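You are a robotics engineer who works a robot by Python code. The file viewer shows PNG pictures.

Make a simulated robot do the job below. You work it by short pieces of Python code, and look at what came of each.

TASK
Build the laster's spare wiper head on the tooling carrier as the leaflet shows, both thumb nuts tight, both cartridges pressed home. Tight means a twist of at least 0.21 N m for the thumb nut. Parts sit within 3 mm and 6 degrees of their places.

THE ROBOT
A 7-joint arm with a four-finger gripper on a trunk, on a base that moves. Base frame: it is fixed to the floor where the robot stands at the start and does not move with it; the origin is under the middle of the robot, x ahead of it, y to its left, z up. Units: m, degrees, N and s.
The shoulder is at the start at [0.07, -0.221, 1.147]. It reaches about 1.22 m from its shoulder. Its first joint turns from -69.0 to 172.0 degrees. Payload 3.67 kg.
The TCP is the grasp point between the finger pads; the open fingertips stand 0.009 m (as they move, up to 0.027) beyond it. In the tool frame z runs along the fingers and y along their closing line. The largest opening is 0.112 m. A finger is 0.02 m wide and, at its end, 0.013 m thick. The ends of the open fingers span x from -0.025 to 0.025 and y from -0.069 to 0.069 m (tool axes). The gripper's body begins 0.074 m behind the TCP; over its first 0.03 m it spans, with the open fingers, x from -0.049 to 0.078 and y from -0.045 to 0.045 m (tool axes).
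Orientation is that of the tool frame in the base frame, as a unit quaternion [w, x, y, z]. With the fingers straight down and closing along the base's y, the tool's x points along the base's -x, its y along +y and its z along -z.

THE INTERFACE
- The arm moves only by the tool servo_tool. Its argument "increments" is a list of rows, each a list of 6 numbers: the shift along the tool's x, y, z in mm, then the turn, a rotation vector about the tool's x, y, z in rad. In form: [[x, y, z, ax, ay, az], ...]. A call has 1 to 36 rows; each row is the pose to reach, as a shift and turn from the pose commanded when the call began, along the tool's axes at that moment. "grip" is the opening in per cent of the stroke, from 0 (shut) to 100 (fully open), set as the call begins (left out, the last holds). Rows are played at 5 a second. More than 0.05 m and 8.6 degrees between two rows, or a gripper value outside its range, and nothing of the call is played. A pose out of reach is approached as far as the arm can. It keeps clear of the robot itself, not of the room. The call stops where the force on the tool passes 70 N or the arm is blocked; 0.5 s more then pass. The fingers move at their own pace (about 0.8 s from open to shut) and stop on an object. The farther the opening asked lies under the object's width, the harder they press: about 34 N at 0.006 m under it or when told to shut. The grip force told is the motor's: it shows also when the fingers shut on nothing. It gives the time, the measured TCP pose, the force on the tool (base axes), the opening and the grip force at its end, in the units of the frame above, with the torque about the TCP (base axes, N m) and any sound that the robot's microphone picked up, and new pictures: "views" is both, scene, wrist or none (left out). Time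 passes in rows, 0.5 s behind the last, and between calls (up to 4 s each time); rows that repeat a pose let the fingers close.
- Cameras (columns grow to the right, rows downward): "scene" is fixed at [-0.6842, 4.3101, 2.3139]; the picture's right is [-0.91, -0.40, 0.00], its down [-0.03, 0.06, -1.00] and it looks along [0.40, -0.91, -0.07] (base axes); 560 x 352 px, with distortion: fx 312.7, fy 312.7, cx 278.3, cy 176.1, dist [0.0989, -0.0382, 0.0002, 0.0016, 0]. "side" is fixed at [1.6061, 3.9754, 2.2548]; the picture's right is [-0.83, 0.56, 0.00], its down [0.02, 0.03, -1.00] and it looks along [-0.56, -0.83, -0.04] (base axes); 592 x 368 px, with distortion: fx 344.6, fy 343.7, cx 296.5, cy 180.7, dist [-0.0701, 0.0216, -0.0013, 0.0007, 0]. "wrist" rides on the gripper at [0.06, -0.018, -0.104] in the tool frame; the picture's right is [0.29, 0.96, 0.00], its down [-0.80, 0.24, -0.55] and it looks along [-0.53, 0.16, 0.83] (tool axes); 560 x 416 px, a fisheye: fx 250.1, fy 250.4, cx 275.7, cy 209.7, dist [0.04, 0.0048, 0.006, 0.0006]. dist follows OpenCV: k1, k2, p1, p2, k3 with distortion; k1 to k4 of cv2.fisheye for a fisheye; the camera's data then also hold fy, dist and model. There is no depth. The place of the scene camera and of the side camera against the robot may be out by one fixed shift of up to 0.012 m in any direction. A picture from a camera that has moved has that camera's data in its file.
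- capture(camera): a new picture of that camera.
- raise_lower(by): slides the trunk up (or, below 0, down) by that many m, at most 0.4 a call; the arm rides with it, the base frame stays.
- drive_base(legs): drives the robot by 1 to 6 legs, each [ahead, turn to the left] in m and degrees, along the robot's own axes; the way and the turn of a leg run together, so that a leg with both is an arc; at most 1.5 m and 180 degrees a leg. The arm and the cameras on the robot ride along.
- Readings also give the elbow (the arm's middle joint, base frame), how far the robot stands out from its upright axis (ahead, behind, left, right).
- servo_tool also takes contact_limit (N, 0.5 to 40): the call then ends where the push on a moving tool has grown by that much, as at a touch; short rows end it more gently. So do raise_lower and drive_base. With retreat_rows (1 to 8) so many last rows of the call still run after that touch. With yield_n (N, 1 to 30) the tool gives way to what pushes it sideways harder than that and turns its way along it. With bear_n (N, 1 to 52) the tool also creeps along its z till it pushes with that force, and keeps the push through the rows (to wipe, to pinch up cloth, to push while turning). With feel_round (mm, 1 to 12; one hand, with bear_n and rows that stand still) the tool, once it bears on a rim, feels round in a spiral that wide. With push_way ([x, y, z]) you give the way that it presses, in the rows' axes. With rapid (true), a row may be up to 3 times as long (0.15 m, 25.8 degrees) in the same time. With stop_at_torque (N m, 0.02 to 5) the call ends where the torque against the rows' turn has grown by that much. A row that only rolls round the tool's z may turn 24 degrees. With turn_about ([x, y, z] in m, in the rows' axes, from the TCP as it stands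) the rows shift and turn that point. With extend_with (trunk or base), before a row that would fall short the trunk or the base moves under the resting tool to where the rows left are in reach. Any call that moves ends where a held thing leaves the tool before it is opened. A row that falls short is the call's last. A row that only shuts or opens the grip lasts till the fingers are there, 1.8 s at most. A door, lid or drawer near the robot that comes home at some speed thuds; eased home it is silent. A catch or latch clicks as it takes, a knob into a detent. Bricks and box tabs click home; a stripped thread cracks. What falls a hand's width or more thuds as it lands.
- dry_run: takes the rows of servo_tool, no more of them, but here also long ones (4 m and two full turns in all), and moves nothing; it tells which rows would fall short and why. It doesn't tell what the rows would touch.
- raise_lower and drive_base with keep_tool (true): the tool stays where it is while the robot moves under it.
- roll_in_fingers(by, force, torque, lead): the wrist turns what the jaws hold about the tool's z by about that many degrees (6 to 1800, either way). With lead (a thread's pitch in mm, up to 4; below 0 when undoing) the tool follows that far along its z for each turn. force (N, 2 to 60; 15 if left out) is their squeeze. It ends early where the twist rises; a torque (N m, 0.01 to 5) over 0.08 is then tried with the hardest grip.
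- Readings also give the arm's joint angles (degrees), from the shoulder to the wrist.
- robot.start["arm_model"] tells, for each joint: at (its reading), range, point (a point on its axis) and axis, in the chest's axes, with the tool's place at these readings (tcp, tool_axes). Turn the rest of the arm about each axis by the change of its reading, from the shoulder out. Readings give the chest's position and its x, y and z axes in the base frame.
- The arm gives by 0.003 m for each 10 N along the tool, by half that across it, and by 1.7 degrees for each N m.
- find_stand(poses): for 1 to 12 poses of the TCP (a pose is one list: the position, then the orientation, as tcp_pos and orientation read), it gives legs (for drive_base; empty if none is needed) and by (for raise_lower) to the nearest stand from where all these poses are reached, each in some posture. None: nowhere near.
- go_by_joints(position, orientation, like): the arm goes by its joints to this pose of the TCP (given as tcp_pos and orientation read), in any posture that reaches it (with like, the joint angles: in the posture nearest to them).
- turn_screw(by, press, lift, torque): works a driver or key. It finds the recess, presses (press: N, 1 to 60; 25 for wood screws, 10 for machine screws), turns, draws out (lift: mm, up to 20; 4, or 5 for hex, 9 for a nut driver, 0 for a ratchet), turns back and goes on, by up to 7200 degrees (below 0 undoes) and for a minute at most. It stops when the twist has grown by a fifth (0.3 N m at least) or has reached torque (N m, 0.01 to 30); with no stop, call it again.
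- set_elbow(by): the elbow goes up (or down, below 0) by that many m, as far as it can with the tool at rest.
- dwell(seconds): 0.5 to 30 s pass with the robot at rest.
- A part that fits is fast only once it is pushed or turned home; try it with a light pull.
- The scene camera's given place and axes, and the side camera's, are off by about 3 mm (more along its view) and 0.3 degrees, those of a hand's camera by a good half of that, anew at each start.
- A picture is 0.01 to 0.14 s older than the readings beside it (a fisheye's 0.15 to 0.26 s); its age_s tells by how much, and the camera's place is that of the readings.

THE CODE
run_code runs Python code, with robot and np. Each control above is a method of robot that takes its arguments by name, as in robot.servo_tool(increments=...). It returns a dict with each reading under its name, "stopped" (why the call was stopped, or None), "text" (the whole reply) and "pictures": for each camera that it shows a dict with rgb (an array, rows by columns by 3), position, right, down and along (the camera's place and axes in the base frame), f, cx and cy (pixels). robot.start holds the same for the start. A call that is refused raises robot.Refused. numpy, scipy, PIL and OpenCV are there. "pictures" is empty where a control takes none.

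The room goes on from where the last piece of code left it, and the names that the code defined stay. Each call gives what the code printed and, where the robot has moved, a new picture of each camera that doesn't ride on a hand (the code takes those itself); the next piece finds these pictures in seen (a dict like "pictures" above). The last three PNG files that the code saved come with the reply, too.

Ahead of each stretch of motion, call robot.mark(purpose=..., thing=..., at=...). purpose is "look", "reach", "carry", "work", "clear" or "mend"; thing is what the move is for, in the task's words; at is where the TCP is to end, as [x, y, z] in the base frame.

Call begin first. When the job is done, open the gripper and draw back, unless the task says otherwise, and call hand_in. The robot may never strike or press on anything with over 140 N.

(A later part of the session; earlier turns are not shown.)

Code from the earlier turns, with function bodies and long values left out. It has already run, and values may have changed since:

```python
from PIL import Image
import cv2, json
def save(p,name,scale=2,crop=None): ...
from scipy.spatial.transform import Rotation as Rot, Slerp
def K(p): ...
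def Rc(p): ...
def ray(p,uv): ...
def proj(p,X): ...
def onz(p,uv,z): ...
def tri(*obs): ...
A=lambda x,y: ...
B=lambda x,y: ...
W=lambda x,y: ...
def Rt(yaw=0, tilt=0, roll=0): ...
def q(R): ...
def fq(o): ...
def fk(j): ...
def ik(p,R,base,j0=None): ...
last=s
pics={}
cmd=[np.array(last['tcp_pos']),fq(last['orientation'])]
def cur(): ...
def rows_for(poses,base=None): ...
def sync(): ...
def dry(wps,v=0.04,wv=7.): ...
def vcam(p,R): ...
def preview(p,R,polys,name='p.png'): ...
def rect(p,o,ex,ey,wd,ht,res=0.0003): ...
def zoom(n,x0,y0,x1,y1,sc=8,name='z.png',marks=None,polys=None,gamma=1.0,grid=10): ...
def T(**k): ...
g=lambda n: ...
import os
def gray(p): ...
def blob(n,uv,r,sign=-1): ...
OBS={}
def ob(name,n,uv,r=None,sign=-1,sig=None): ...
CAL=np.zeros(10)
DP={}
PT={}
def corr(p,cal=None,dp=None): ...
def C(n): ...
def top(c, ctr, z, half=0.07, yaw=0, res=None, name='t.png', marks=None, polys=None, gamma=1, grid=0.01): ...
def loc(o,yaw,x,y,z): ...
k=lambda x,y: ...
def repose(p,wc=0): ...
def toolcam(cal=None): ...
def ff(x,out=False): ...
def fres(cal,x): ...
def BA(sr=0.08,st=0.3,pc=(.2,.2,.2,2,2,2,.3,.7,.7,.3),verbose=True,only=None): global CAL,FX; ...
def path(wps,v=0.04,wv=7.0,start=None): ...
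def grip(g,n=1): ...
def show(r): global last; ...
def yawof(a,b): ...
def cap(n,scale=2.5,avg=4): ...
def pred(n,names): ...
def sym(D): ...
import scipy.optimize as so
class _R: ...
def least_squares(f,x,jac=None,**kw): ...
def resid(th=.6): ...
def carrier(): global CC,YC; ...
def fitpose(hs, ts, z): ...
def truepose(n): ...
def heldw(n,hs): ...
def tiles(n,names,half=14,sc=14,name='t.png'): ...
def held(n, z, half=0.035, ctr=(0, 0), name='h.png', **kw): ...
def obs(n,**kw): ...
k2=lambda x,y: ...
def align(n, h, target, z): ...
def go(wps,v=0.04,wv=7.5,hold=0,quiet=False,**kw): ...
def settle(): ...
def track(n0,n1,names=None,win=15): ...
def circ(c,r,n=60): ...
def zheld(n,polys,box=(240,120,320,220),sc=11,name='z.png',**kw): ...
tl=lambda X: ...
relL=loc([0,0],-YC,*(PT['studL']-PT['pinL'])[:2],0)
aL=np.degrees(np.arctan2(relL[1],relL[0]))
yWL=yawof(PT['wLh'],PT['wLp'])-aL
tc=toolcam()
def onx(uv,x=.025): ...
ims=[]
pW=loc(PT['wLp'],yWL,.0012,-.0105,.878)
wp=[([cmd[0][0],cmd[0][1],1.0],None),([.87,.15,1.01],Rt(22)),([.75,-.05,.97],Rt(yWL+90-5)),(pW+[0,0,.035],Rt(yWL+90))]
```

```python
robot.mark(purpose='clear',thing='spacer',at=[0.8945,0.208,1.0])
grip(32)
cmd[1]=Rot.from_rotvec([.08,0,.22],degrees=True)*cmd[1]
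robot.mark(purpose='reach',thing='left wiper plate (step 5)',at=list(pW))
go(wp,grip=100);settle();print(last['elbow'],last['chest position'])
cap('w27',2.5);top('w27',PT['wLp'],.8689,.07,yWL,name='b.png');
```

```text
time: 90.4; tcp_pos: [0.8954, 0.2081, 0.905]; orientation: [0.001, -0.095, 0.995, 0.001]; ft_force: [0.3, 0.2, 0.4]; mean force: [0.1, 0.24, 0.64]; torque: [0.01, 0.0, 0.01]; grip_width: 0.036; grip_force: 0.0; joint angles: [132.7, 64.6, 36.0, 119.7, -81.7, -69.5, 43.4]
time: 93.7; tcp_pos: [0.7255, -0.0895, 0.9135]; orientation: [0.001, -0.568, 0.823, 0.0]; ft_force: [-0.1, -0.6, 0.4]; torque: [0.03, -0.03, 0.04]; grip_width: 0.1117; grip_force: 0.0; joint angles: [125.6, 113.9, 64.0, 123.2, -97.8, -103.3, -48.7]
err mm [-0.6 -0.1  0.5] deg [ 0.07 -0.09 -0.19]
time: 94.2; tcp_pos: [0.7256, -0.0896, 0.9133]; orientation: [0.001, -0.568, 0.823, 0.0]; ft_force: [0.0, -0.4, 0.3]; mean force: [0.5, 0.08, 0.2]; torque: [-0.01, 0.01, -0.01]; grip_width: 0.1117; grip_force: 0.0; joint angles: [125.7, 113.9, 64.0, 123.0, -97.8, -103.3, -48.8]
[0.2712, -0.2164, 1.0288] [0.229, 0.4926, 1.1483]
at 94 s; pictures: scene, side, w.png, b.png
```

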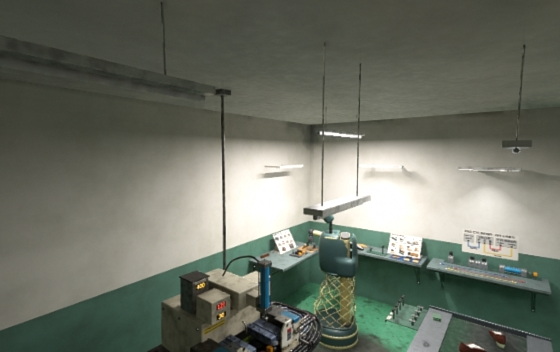

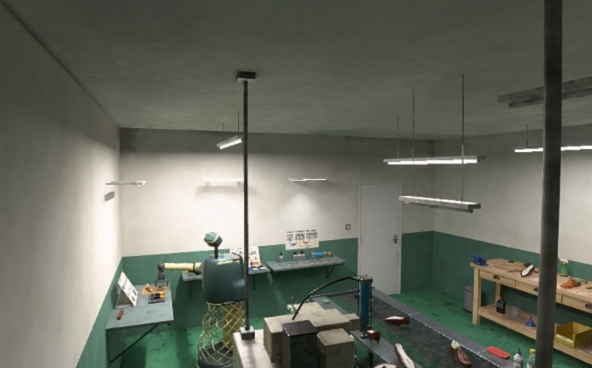

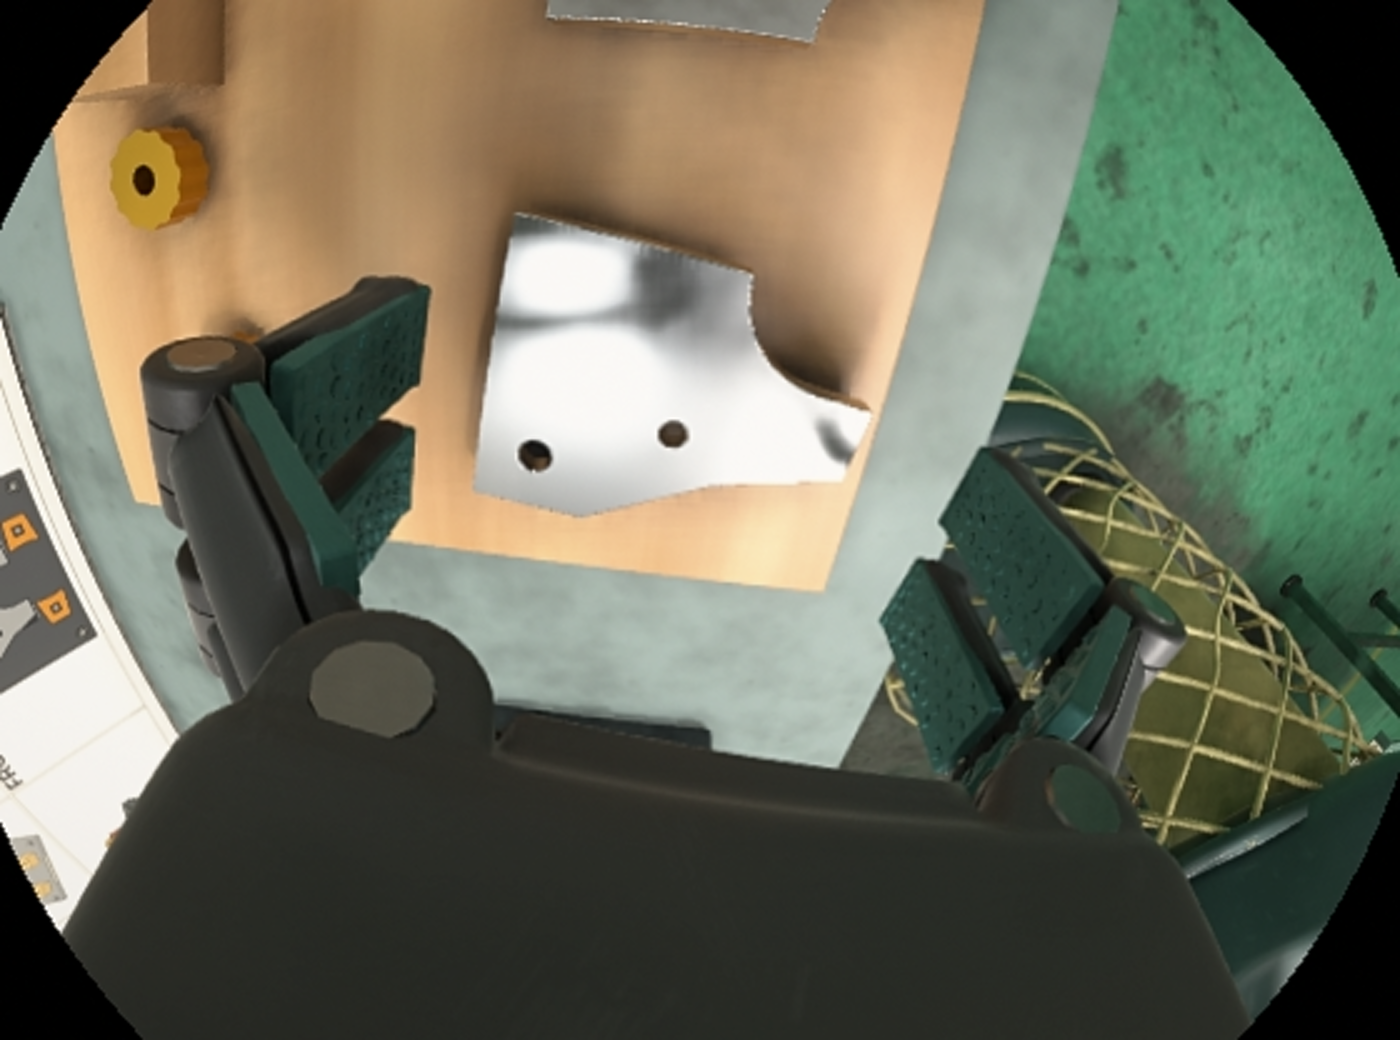

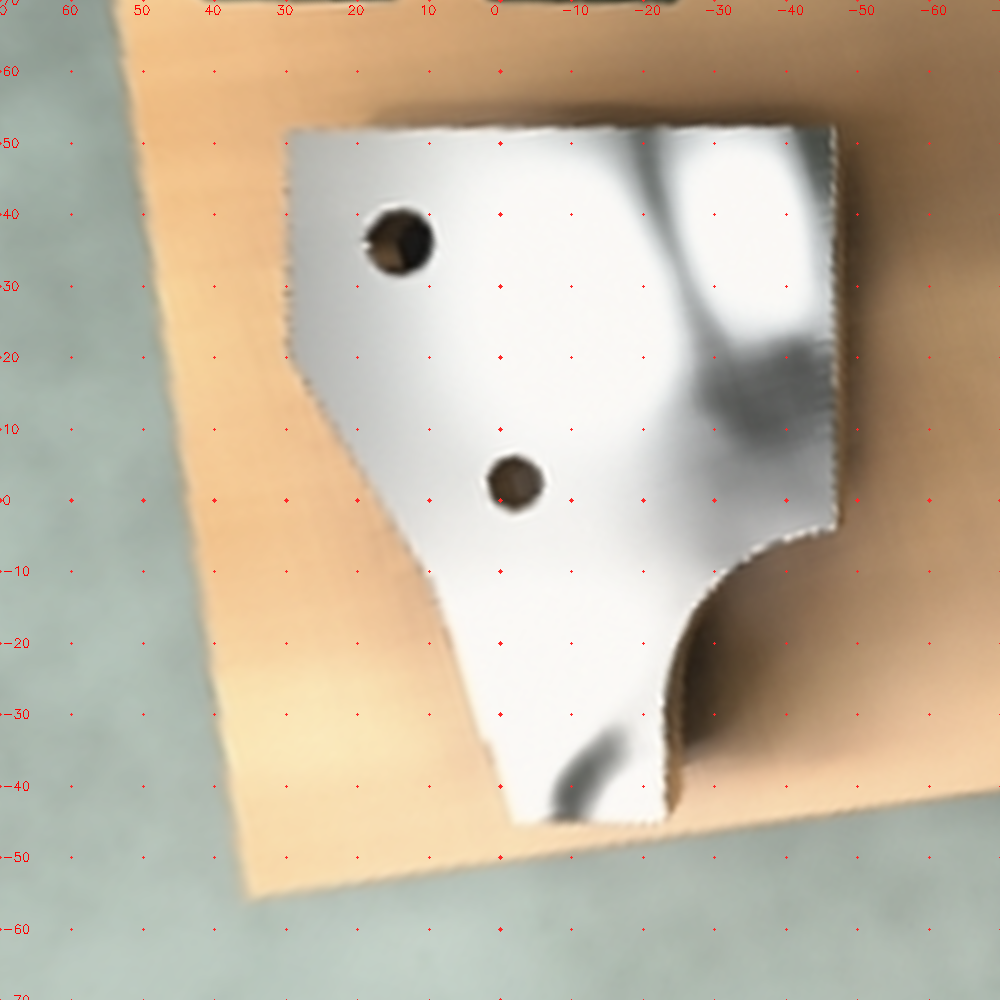

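```python
ob('wLh','w27',k(535,455),10);ob('wLp','w27',k(673,434),9);ob('nutR','w27',k(143.5,179),9)
ob('wLh','w21',k(221.5,255),7);ob('wLp','w21',k(177,178),6);ob('nutL','w21',k(281,470),6);ob('nutR','w21',k(208,520),5)
ob('wLh','w18',(30.6,166),8);ob('wLp','w18',(14.5,122),7);ob('nutL','w18',(47.2,247.5),5.5);ob('nutR','w18',(14.2,244.4),5)
ob('trayFL','w27',k(824,592));ob('trayFL','w17',k(285,114));ob('trayFL','w18',(86,43));ob('trayFL','w1',k2(145.5,182))
ob('washFL','w18',k2(921.5,431))
BA(sr=.1,st=.8,only=['w','nut','tray']);resid()
```

```text
cost 115 dof 322
CAL [ 0.02 -0.13  0.03 -0.79  2.51  2.38  0.06 -0.36 -0.25 -0.13] +- [0.09 0.1  0.04 0.21 0.16 0.55 0.14 0.5  0.44 0.1 ]
w25 [ 0.06 -0.01  0.   -0.09  0.61 -0.15] rms 0.17
w26 [ 0.04 -0.03 -0.02  0.27  0.21 -1.67] rms 0.11
w27 [ 0.02  0.01 -0.02 -1.27  0.84  0.31] rms 0.23
wLh [ 0.7665 -0.077   0.8677] [0.4 0.5 0.8]
nutL [ 0.8595 -0.1087  0.8671] [0.5 0.7 0.9]
nutR [ 0.8658 -0.1734  0.8672] [0.6 0.8 0.9]
washRL [0.9225 0.2409 0.8698] [0.3 0.3 0.7]
washFR [0.7429 0.0754 0.8698] [0.3 0.3 0.7]
washFL [0.7856 0.2708 0.8698] [0.3 0.3 0.7]
wLp [ 0.729  -0.0802  0.8677] [0.4 0.5 0.8]
wRh [ 0.7216 -0.239   0.8688] [0.8 1.4 1.3]
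trayFL [ 0.6837 -0.0092  0.8505] [0.5 0.5 0.9]
res pinL w0 [-0.7  1.3]
res studL w2 [-0.3  0.8]
res leafBL w4 [-0.9 -0.2]
res studLb w0 [ 0.3 -0.7]
res studRb w10 [-0.6 -0.2]
res studL w20 [1.1 0.2]
res trayFL w27 [-0.6  0. ]
res trayFL w17 [-0.1 -0.6]
at 94 s; pictures: none, as the robot has not moved
```

```python
yWL=yawof(PT['wLh'],PT['wLp'])-aL;print(yWL)
cmd[0]=truepose('w27')[0]
r=go([(loc(PT['wLp'],yWL,.0012,-.0106,.8765),Rt(yWL+90.1))],v=.015)
assert not r['stopped']
r=grip(75)
cap('w28',2);held('w28',.0088,.065);
```

```text
-20.306231593221927
time: 95.6; tcp_pos: [0.7278, -0.0903, 0.8759]; orientation: [0.001, -0.571, 0.821, 0.0]; ft_force: [-0.2, -0.4, 0.0]; torque: [0.05, 0.0, 0.02]; grip_width: 0.1117; grip_force: 0.1; joint angles: [124.0, 114.1, 60.7, 122.3, -100.1, -98.9, -49.9]
err mm [ 1.4  0.3 -0.6] deg [ 0.07 -0.09 -0.16]
time: 96.4; tcp_pos: [0.728, -0.0901, 0.8754]; orientation: [-0.001, -0.572, 0.82, 0.0]; ft_force: [-0.3, -0.1, -0.7]; mean force: [-1.0, 0.17, 0.31]; torque: [-0.01, 0.08, 0.01]; grip_width: 0.0978; grip_force: 33.8; joint angles: [124.0, 114.0, 60.6, 122.3, -100.0, -98.9, -49.8]
at 96 s; pictures: scene, side, w.png, h.png
```

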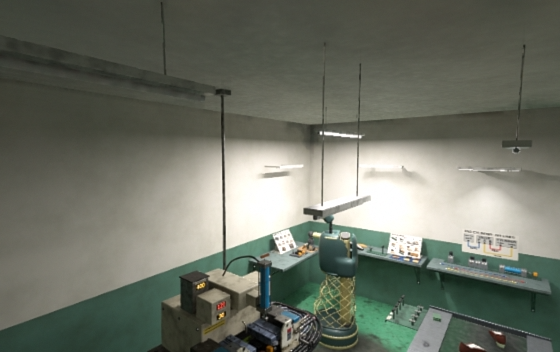

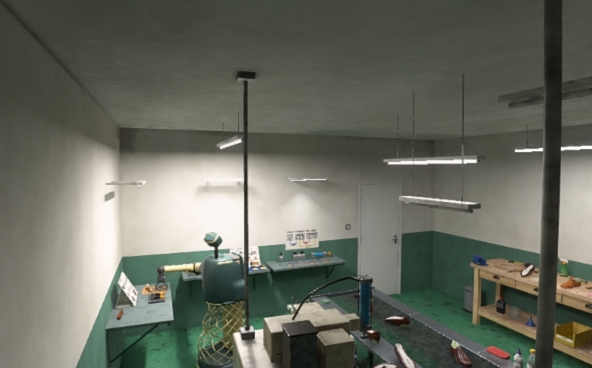

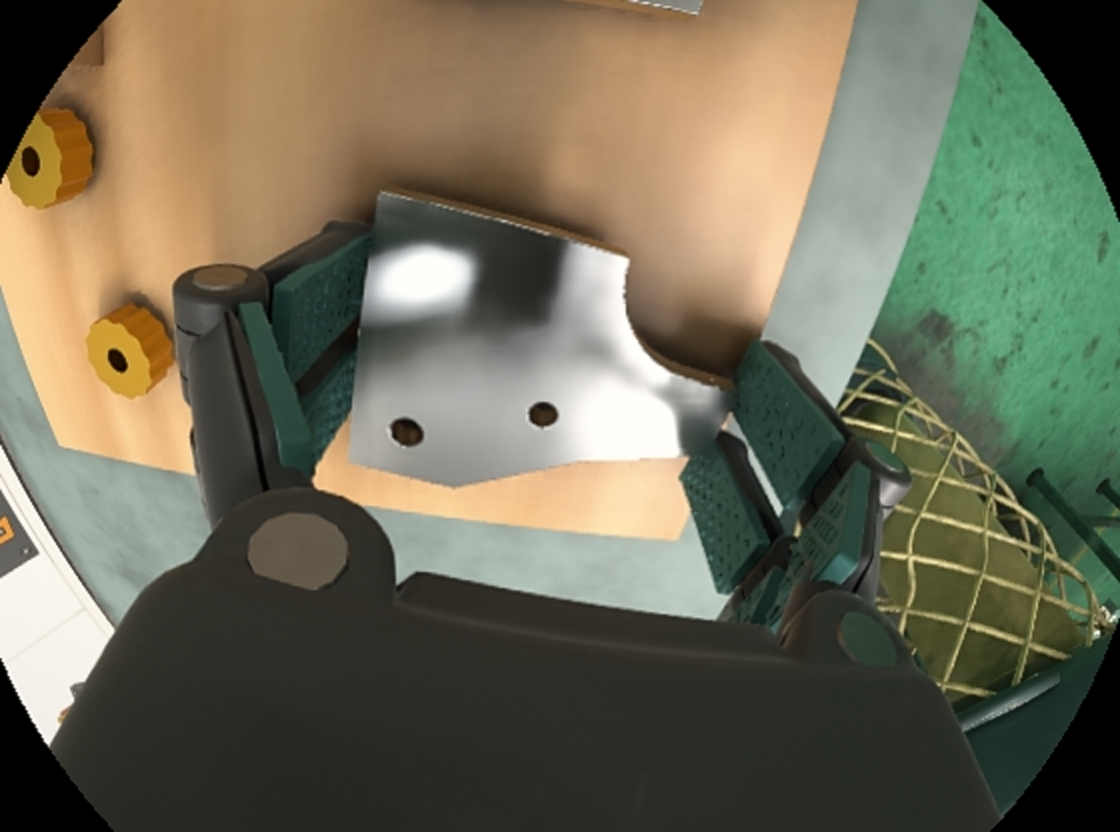

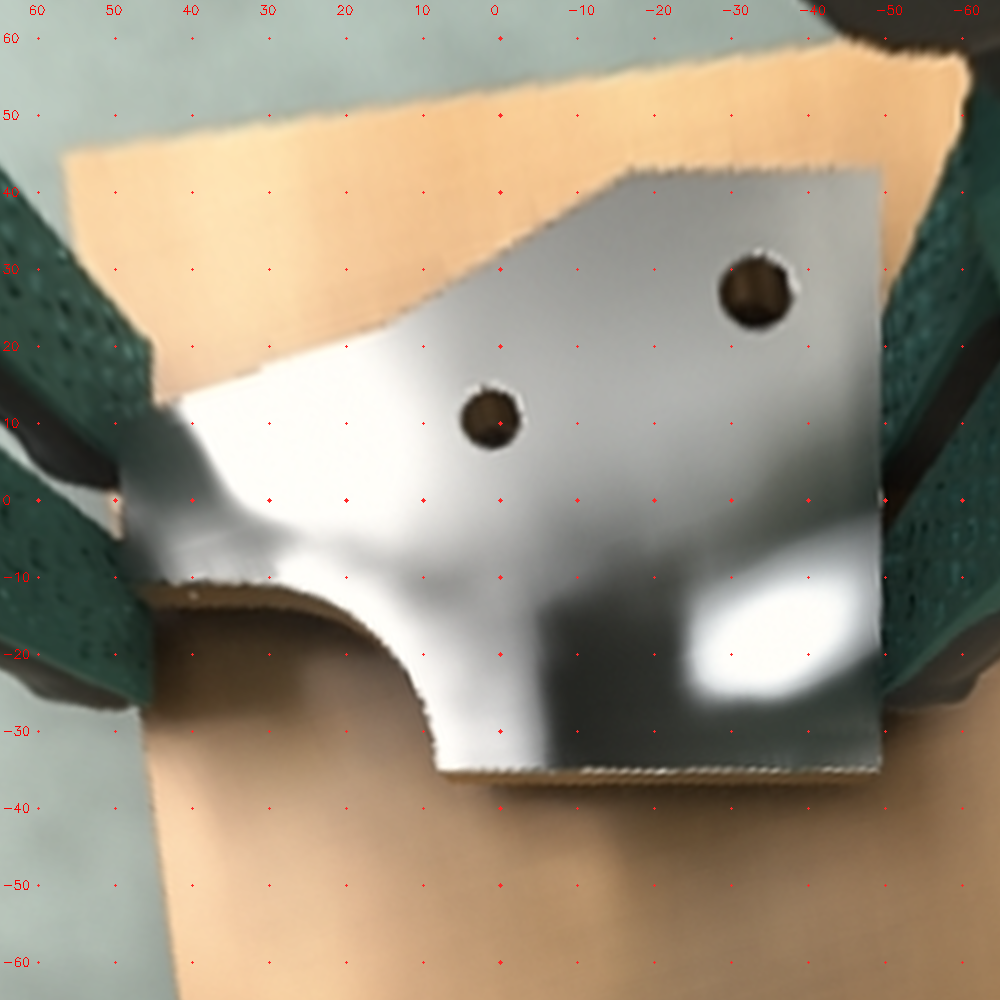

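```python
ob('nutR','w28',k2(30,160),11);ob('nutL','w28',k2(117,360),9);ob('trayFL','w28',k2(680,540))
tc=toolcam();hp=onz(tc,blob('w28',k2(543,414),10),.0078);hs=onz(tc,blob('w28',k2(406,432),11),.0078);print(hp,hs,np.linalg.norm(hp-hs))
p,y=fitpose([hp,hs],[PT['pinL'],PT['studL']],.973);print(p,y)
y=YC+90;p=PT['studL']-Rt(y).apply(hs);p[2]=.973
robot.mark(purpose='carry',thing='left wiper plate onto its stud and pin',at=[p[0],p[1],.912])
go([(cmd[0]+[0,0,.04],None),([.77,.01,.995],Rt(73)),(p+[-.008,-.02,.022],Rt(y)),(p,None)],v=.035);settle()
cap('w29');tiles('w29',['studR','studLb','pinR','pinL','washFL','washFR','postR','postL','washRL']);held('w29',.0078,.065);
```

```text
moved nutR w28 (14.75, 79.75) [11.5807 78.6354]
[-0.0098  0.001   0.0078] [-0.026  -0.033   0.0078] 0.037685341100256765
[0.8569 0.1898 0.973 ] 77.34909422233898
time: 99.5; tcp_pos: [0.8598, 0.1906, 0.9726]; orientation: [0.001, -0.626, 0.78, -0.001]; ft_force: [0.7, -0.1, -3.6]; torque: [0.03, 0.04, 0.0]; grip_width: 0.0978; grip_force: 34.2; joint angles: [123.2, 75.4, 58.7, 123.8, -83.0, -86.5, -22.6]
err mm [ 3.   1.1 -0.4] deg [-0.02 -0.16 -0.16]
time: 100.0; tcp_pos: [0.86, 0.1905, 0.9725]; orientation: [0.001, -0.626, 0.78, -0.001]; ft_force: [-0.4, -0.3, -4.6]; mean force: [-0.06, -0.32, -3.23]; torque: [-0.02, 0.06, -0.02]; grip_width: 0.0978; grip_force: 34.1; joint angles: [123.2, 75.4, 58.7, 123.8, -83.0, -86.6, -22.7]
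at 100 s; pictures: scene, side, w.png, t.png, h.png
```

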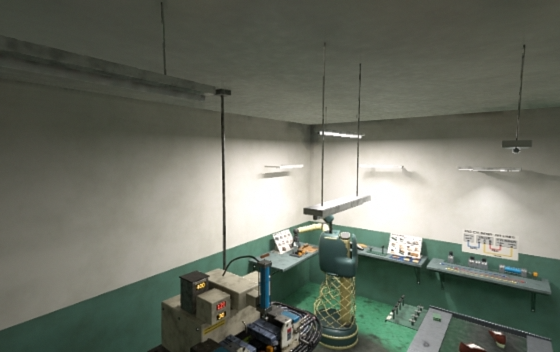

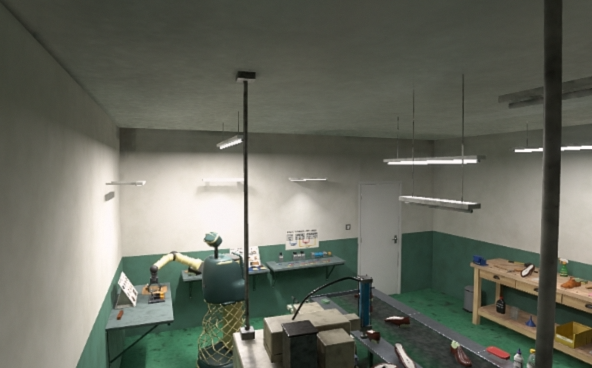

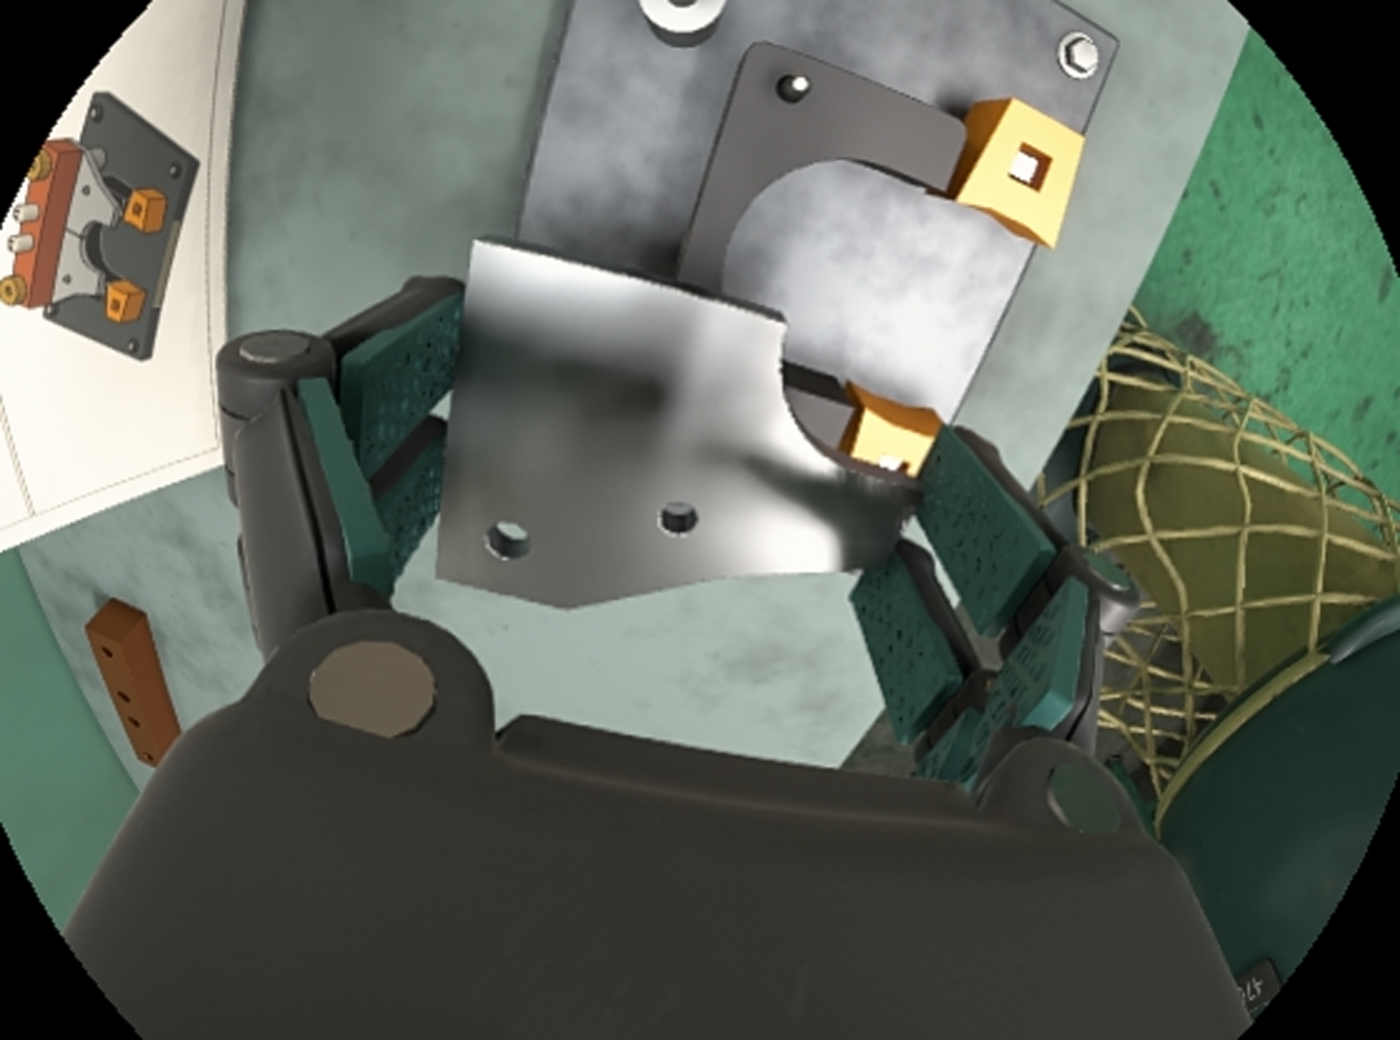

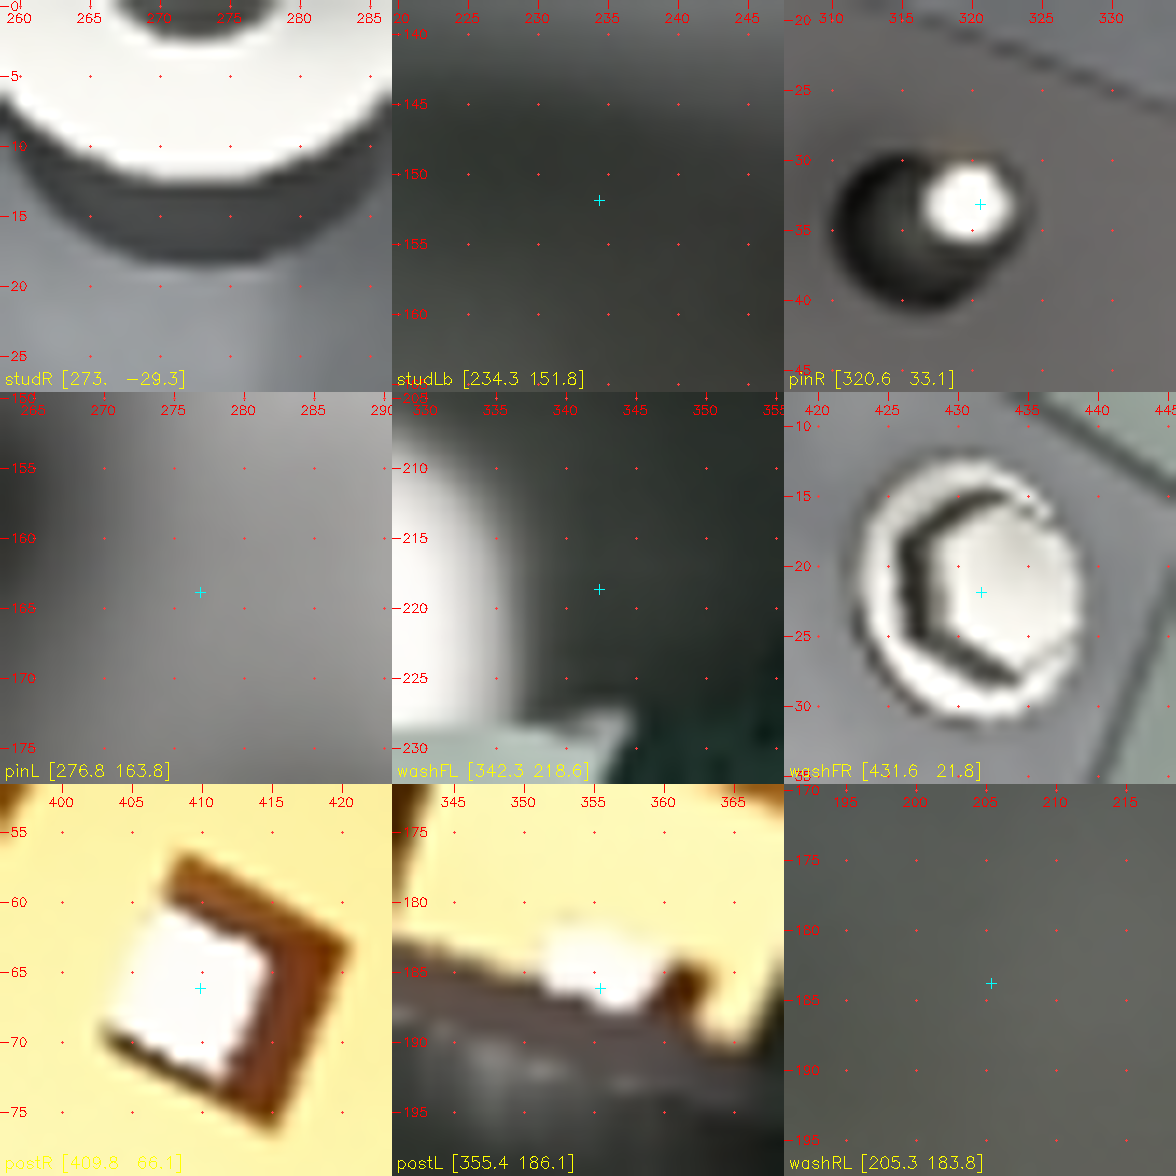

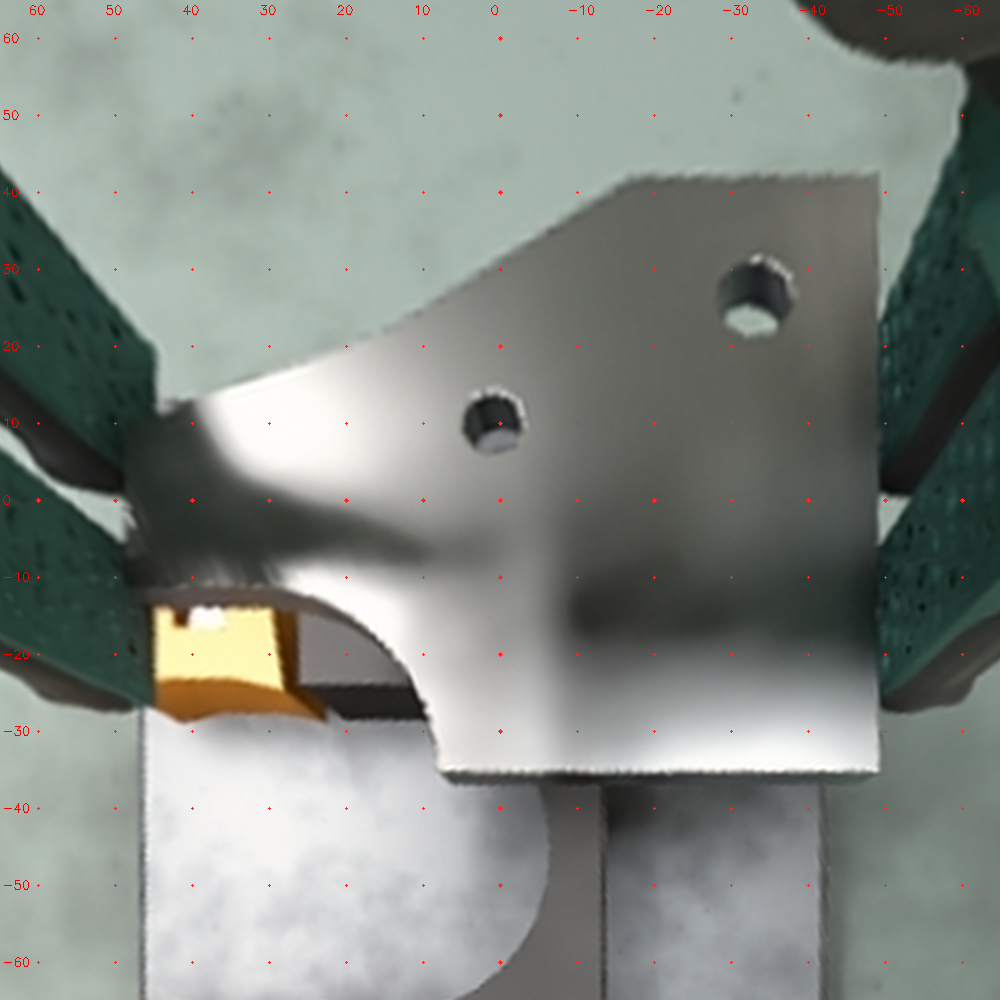

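```python
OBS.pop(('nutR','w28'));ob('nutR','w28',k2(30.5,160))
obs('w29',pinR=(319.7,33),washFR=(430.9,21.7),postR=(409.1,66.5));ob('leafBL','w29',k(228,463));ob('bar1','w29',k(107,652));ob('bar2','w29',k(123.5,696));OBS.pop(('leafBL','w29'))
BA(sr=.1,st=.8,only=['stud']);resid(.8)
hs=np.array([-.0263,-.0331,.0158])
p=align('w29',hs,PT['studL'],.970)
print((heldw('w29',hp)-PT['pinL'])*1000)
```

```text
cost 119 dof 338
CAL [ 0.03 -0.12  0.02 -0.8   2.48  2.4   0.08 -0.37 -0.32 -0.12] +- [0.09 0.1  0.04 0.21 0.16 0.55 0.13 0.49 0.43 0.1 ]
w27 [-0.01 -0.02  0.02 -1.07  0.88  0.24] rms 0.23
w28 [ 0.02  0.05 -0.05 -0.29  0.15 -0.28] rms 0.14
w29 [-0.02  0.06  0.05 -0.36 -0.04 -0.19] rms 0.12
studL [0.8947 0.2079 0.9487] [0.3 0.3 0.6]
studR [0.8683 0.087  0.9487] [0.3 0.3 0.6]
studLb [0.8947 0.2079 0.8692] [0.3 0.3 0.7]
studRb [0.8683 0.087  0.8692] [0.3 0.3 0.7]
res pinL w0 [-0.7  1.3]
res leafBL w4 [-0.9 -0.2]
res studL w20 [1.1 0.2]
offset mm [2.81 1.03 7.83] true-cmd [ 2.64  0.9  -0.71] rot [-0.04 -0.1  -0.11]
[ 2.3295  0.6201 54.7928]
at 100 s; pictures: none, as the robot has not moved
```

```python
p=p+[.00015,.0001,0]
r=go([(p,None),([p[0],p[1],.908],None)],v=.005,contact_limit=7)
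cap('w30',2);
```

```text
time: 102.0; tcp_pos: [0.858, 0.1888, 0.9492]; orientation: [0.001, -0.627, 0.779, -0.002]; ft_force: [1.3, 2.9, -2.0]; torque: [0.08, -0.02, 0.11]; grip_width: 0.0978; grip_force: 33.6; joint angles: [122.3, 75.8, 57.1, 124.3, -84.8, -84.5, -22.7]; stopped in row 7: the force on the tool changed by as much as was asked; the commanded pose now lies on the row's line, as far along as the tool got
at 102 s; pictures: scene, side, w.png
```

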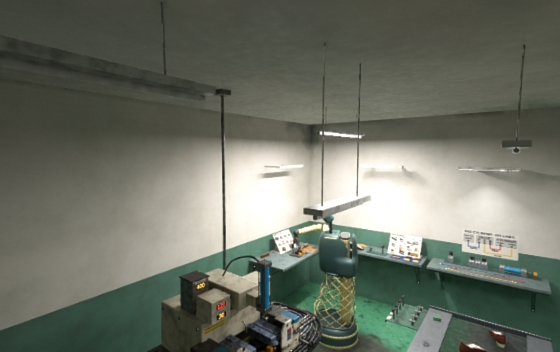

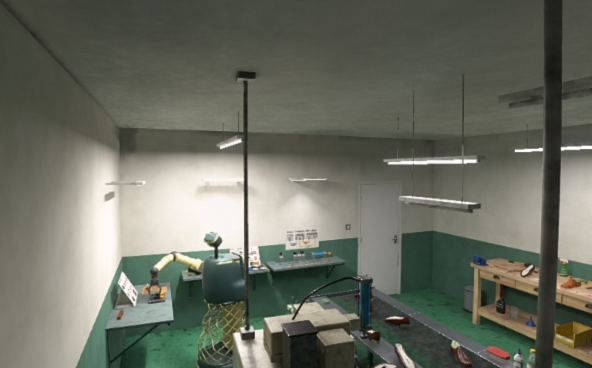

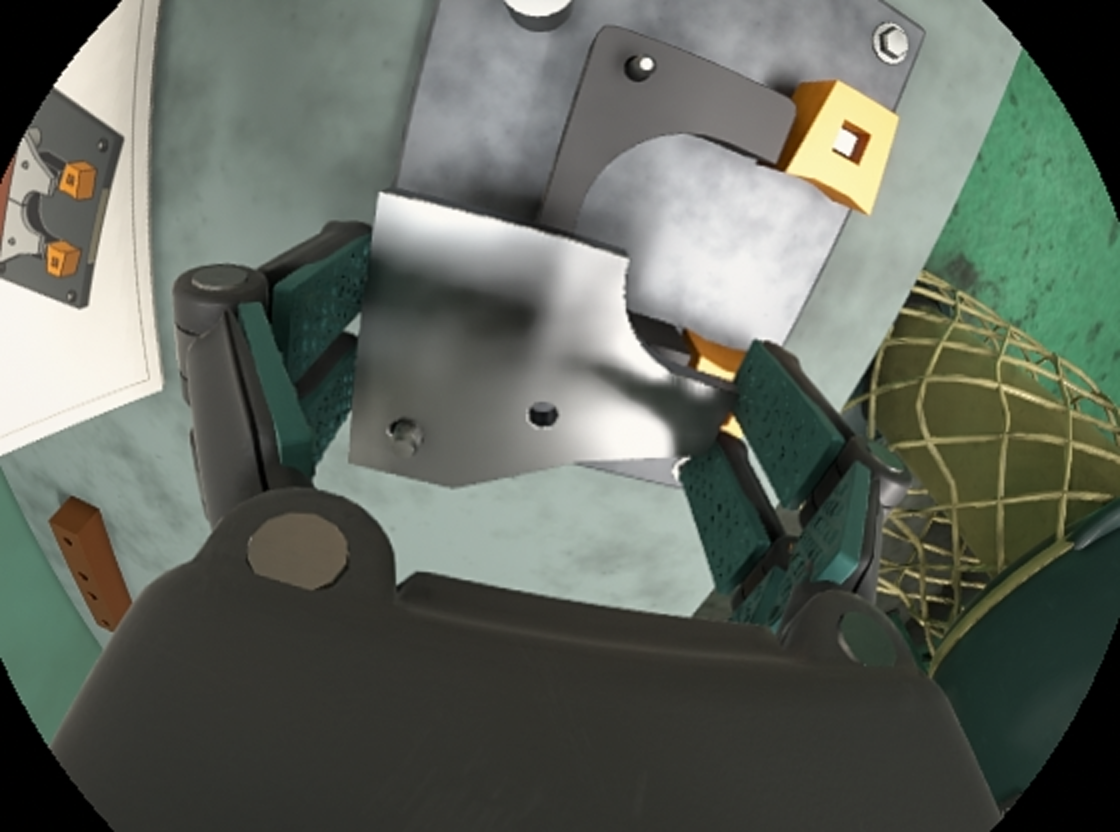

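```python
def auto(n,ref,names=None,half=None,th=.8):
    ex_=np.array([1.,0,0]);ey_=np.array([0,1.,0]);res=.0001
    for a,m in list(OBS):
        if m!=ref or a not in PT or (names and a not in names): continue
        h=half or (.0085 if a.startswith('wash') else .0055 if a.startswith('post') else .003 if a.startswith('pin') else .005)
        X=onz(C(ref),OBS[(a,ref)][0],PT[a][2]);u=proj(C(n),X)
        if not(3<u[0]<557 and 3<u[1]<413): continue
        S=h+.004
        t=rect(C(ref),X-[h,h,0],ex_,ey_,2*h,2*h,res).astype(np.float32);im=rect(C(n),X-[S,S,0],ex_,ey_,2*S,2*S,res).astype(np.float32)
        _,mx,_,l=cv2.minMaxLoc(cv2.matchTemplate(im,t,cv2.TM_CCOEFF_NORMED))
        d=np.r_[np.array(l)*res-.004,0];print(a,round(mx,2),(d[:2]*1000).round(1),end=' | ')
        if mx>th and abs(d).max()<.0039: OBS[(a,n)]=(proj(C(n),X+d),.3)
    print()
def locate(n,sr=.1,st=1.0):
    ks=[a for a,m in OBS if m==n and a in PT];X=[PT[a] for a in ks];U=np.array([OBS[(a,n)][0] for a in ks])
    r=so.least_squares(lambda d:np.r_[(np.atleast_2d(proj(corr(pics[n],CAL,d),X))-U).ravel()/.3,d[:3]/sr,d[3:]/st],np.zeros(6));DP[n]=r.x;print(n,ks,r.x.round(2),'res px',abs(r.fun[:-6]*.3).max().round(2))
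auto('w30','w29');locate('w30');c0=cmd[0].copy();p=align('w30',hs,PT['studL'],.95);print((heldw('w30',hp)-PT['pinL'])*1000)
tp,tR=truepose('w30');zheld('w30',[circ([*hs[:2],.0078],.0047),tl(circ(PT['studL'],.003))],(180,195,230,240),16)
```

```text
pinR 0.98 [0.7 0. ] | washFR 0.98 [0.8 0.1] | postR 0.98 [0.9 0. ] | bar1 0.99 [ 0. -1.] | bar2 0.96 [-0.4 -1.6] | 
w30 ['pinR', 'washFR', 'postR', 'bar1', 'bar2'] [ 0.02  0.01  0.06 -0.62  0.04  0.35] res px 0.25
offset mm [  0.58  -0.41 -14.83] true-cmd [ 0.46 -0.61  0.37] rot [-0.09 -0.22  0.06]
[ 0.1156 -0.9253 32.0677]
at 102 s; pictures: z.png
```

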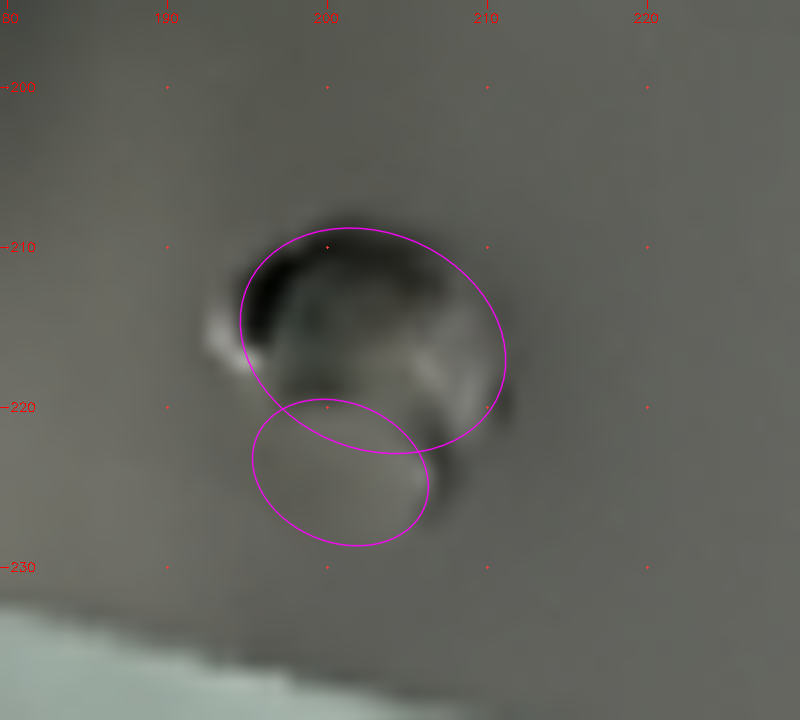

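```python
cmd[0][2]=c0[2];p=cmd[0]+[-.0003,.0011,.0005]
go([(p,None)])
r=go([([p[0],p[1],.908],None)],v=.005,contact_limit=7)
cap('w31',2);
```

```text
time: 102.3; tcp_pos: [0.8575, 0.1889, 0.9494]; orientation: [0.0, -0.627, 0.779, -0.002]; ft_force: [1.9, 2.3, -2.5]; torque: [0.0, -0.02, 0.01]; grip_width: 0.0978; grip_force: 34.3; joint angles: [122.3, 75.7, 57.1, 124.4, -84.7, -84.6, -22.6]
err mm [ 0.5 -1.1 -0.3] deg [-0.18 -0.14 -0.  ]
time: 103.3; tcp_pos: [0.8555, 0.1898, 0.9489]; orientation: [0.0, -0.627, 0.779, -0.001]; ft_force: [0.6, 0.1, -3.5]; torque: [-0.01, 0.0, 0.01]; grip_width: 0.0978; grip_force: 34.3; joint angles: [122.4, 75.7, 56.8, 124.4, -84.8, -84.4, -22.4]; stopped in row 3: the force on the tool changed by as much as was asked; the commanded pose now lies on the row's line, as far along as the tool got
at 103 s; pictures: scene, side, w.png
```

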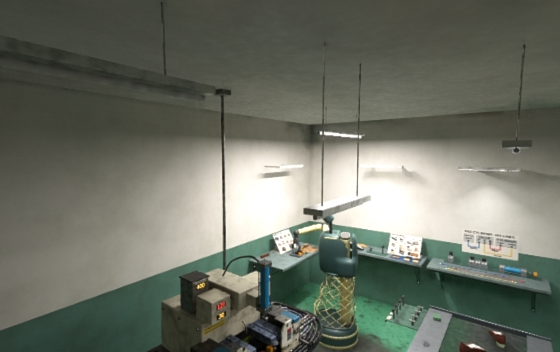

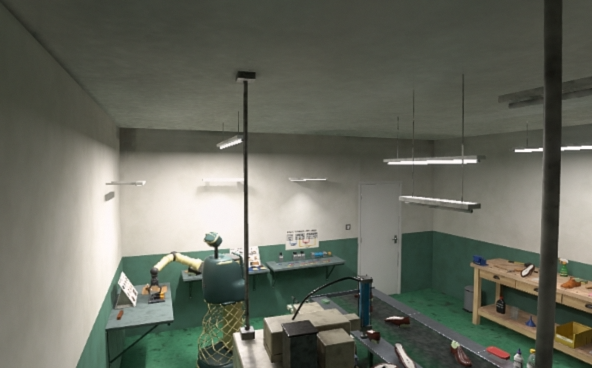

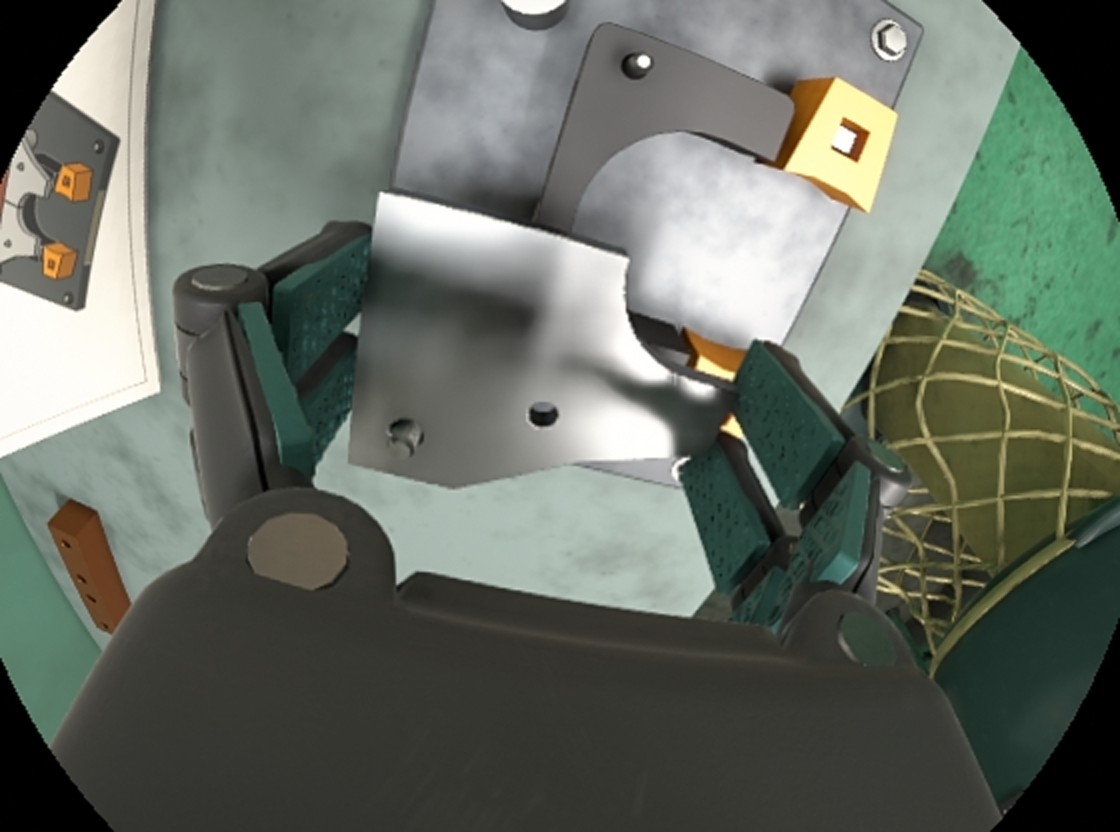

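```python
cap('w31',2);os.remove('w.png')
auto('w31','w29');locate('w31');c0=cmd[0].copy();p=align('w31',hs,PT['studL'],.95);print((heldw('w31',hp)-PT['pinL'])*1000)
tp,tR=truepose('w31');zheld('w31',[circ([*hs[:2],.0078],.0047),tl(circ(PT['studL'],.003))],(180,195,230,240),16)
zoom('w23',255,170,295,280,10,'a.png');
```

```text
pinR 0.98 [-1.1  0.5] | washFR 0.97 [-1.   0.3] | postR 0.99 [-1.1  0.3] | bar1 0.93 [-0.5  2. ] | bar2 0.91 [-0.6  1.8] | 
w31 ['pinR', 'washFR', 'postR', 'bar1', 'bar2'] [-0.03  0.03 -0.07  1.13 -0.43 -0.19] res px 0.21
offset mm [ -0.05  -0.06 -15.86] true-cmd [-0.33 -0.65 -0.22] rot [-0.12 -0.04 -0.08]
[-0.5185 -0.4814 31.1605]
at 103 s; pictures: z.png, a.png
```

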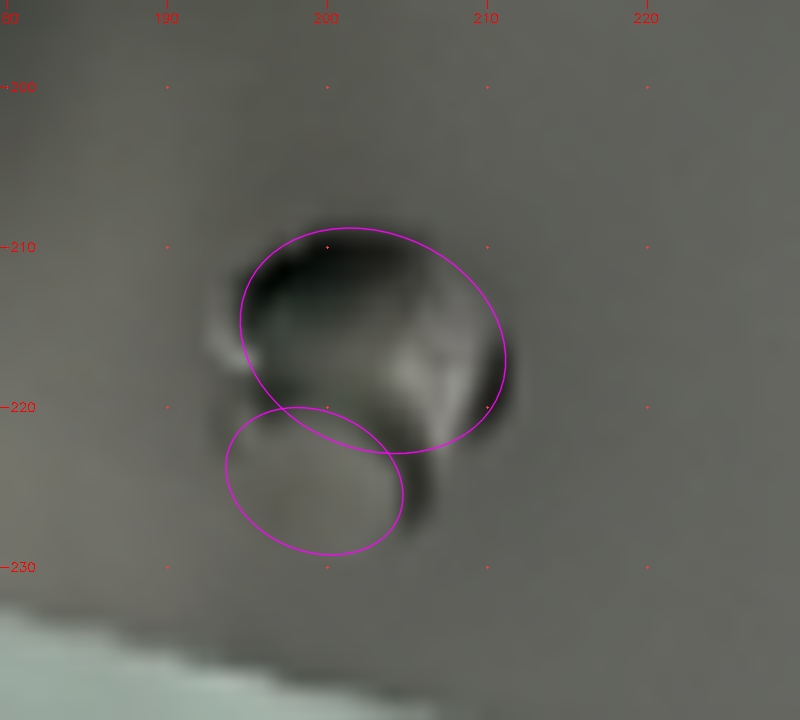

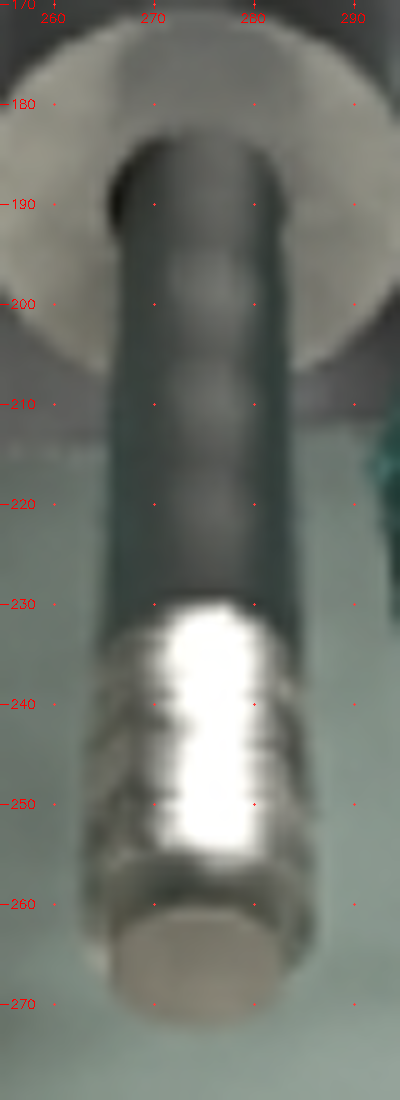

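```python
p=cmd[0].copy()
r=go([([p[0],p[1],.908],None)],v=.005,contact_limit=8)
cap('w32',2);
```

```text
time: 105.9; tcp_pos: [0.8558, 0.19, 0.9127]; orientation: [0.0, -0.626, 0.78, 0.0]; ft_force: [0.1, -0.3, -0.2]; torque: [0.01, 0.11, 0.05]; grip_width: 0.0978; grip_force: 34.1; joint angles: [120.4, 75.4, 54.4, 124.4, -87.2, -80.9, -22.2]; stopped in row 10: the force on the tool changed by as much as was asked; the commanded pose now lies on the row's line, as far along as the tool got
at 106 s; pictures: scene, side, w.png
```

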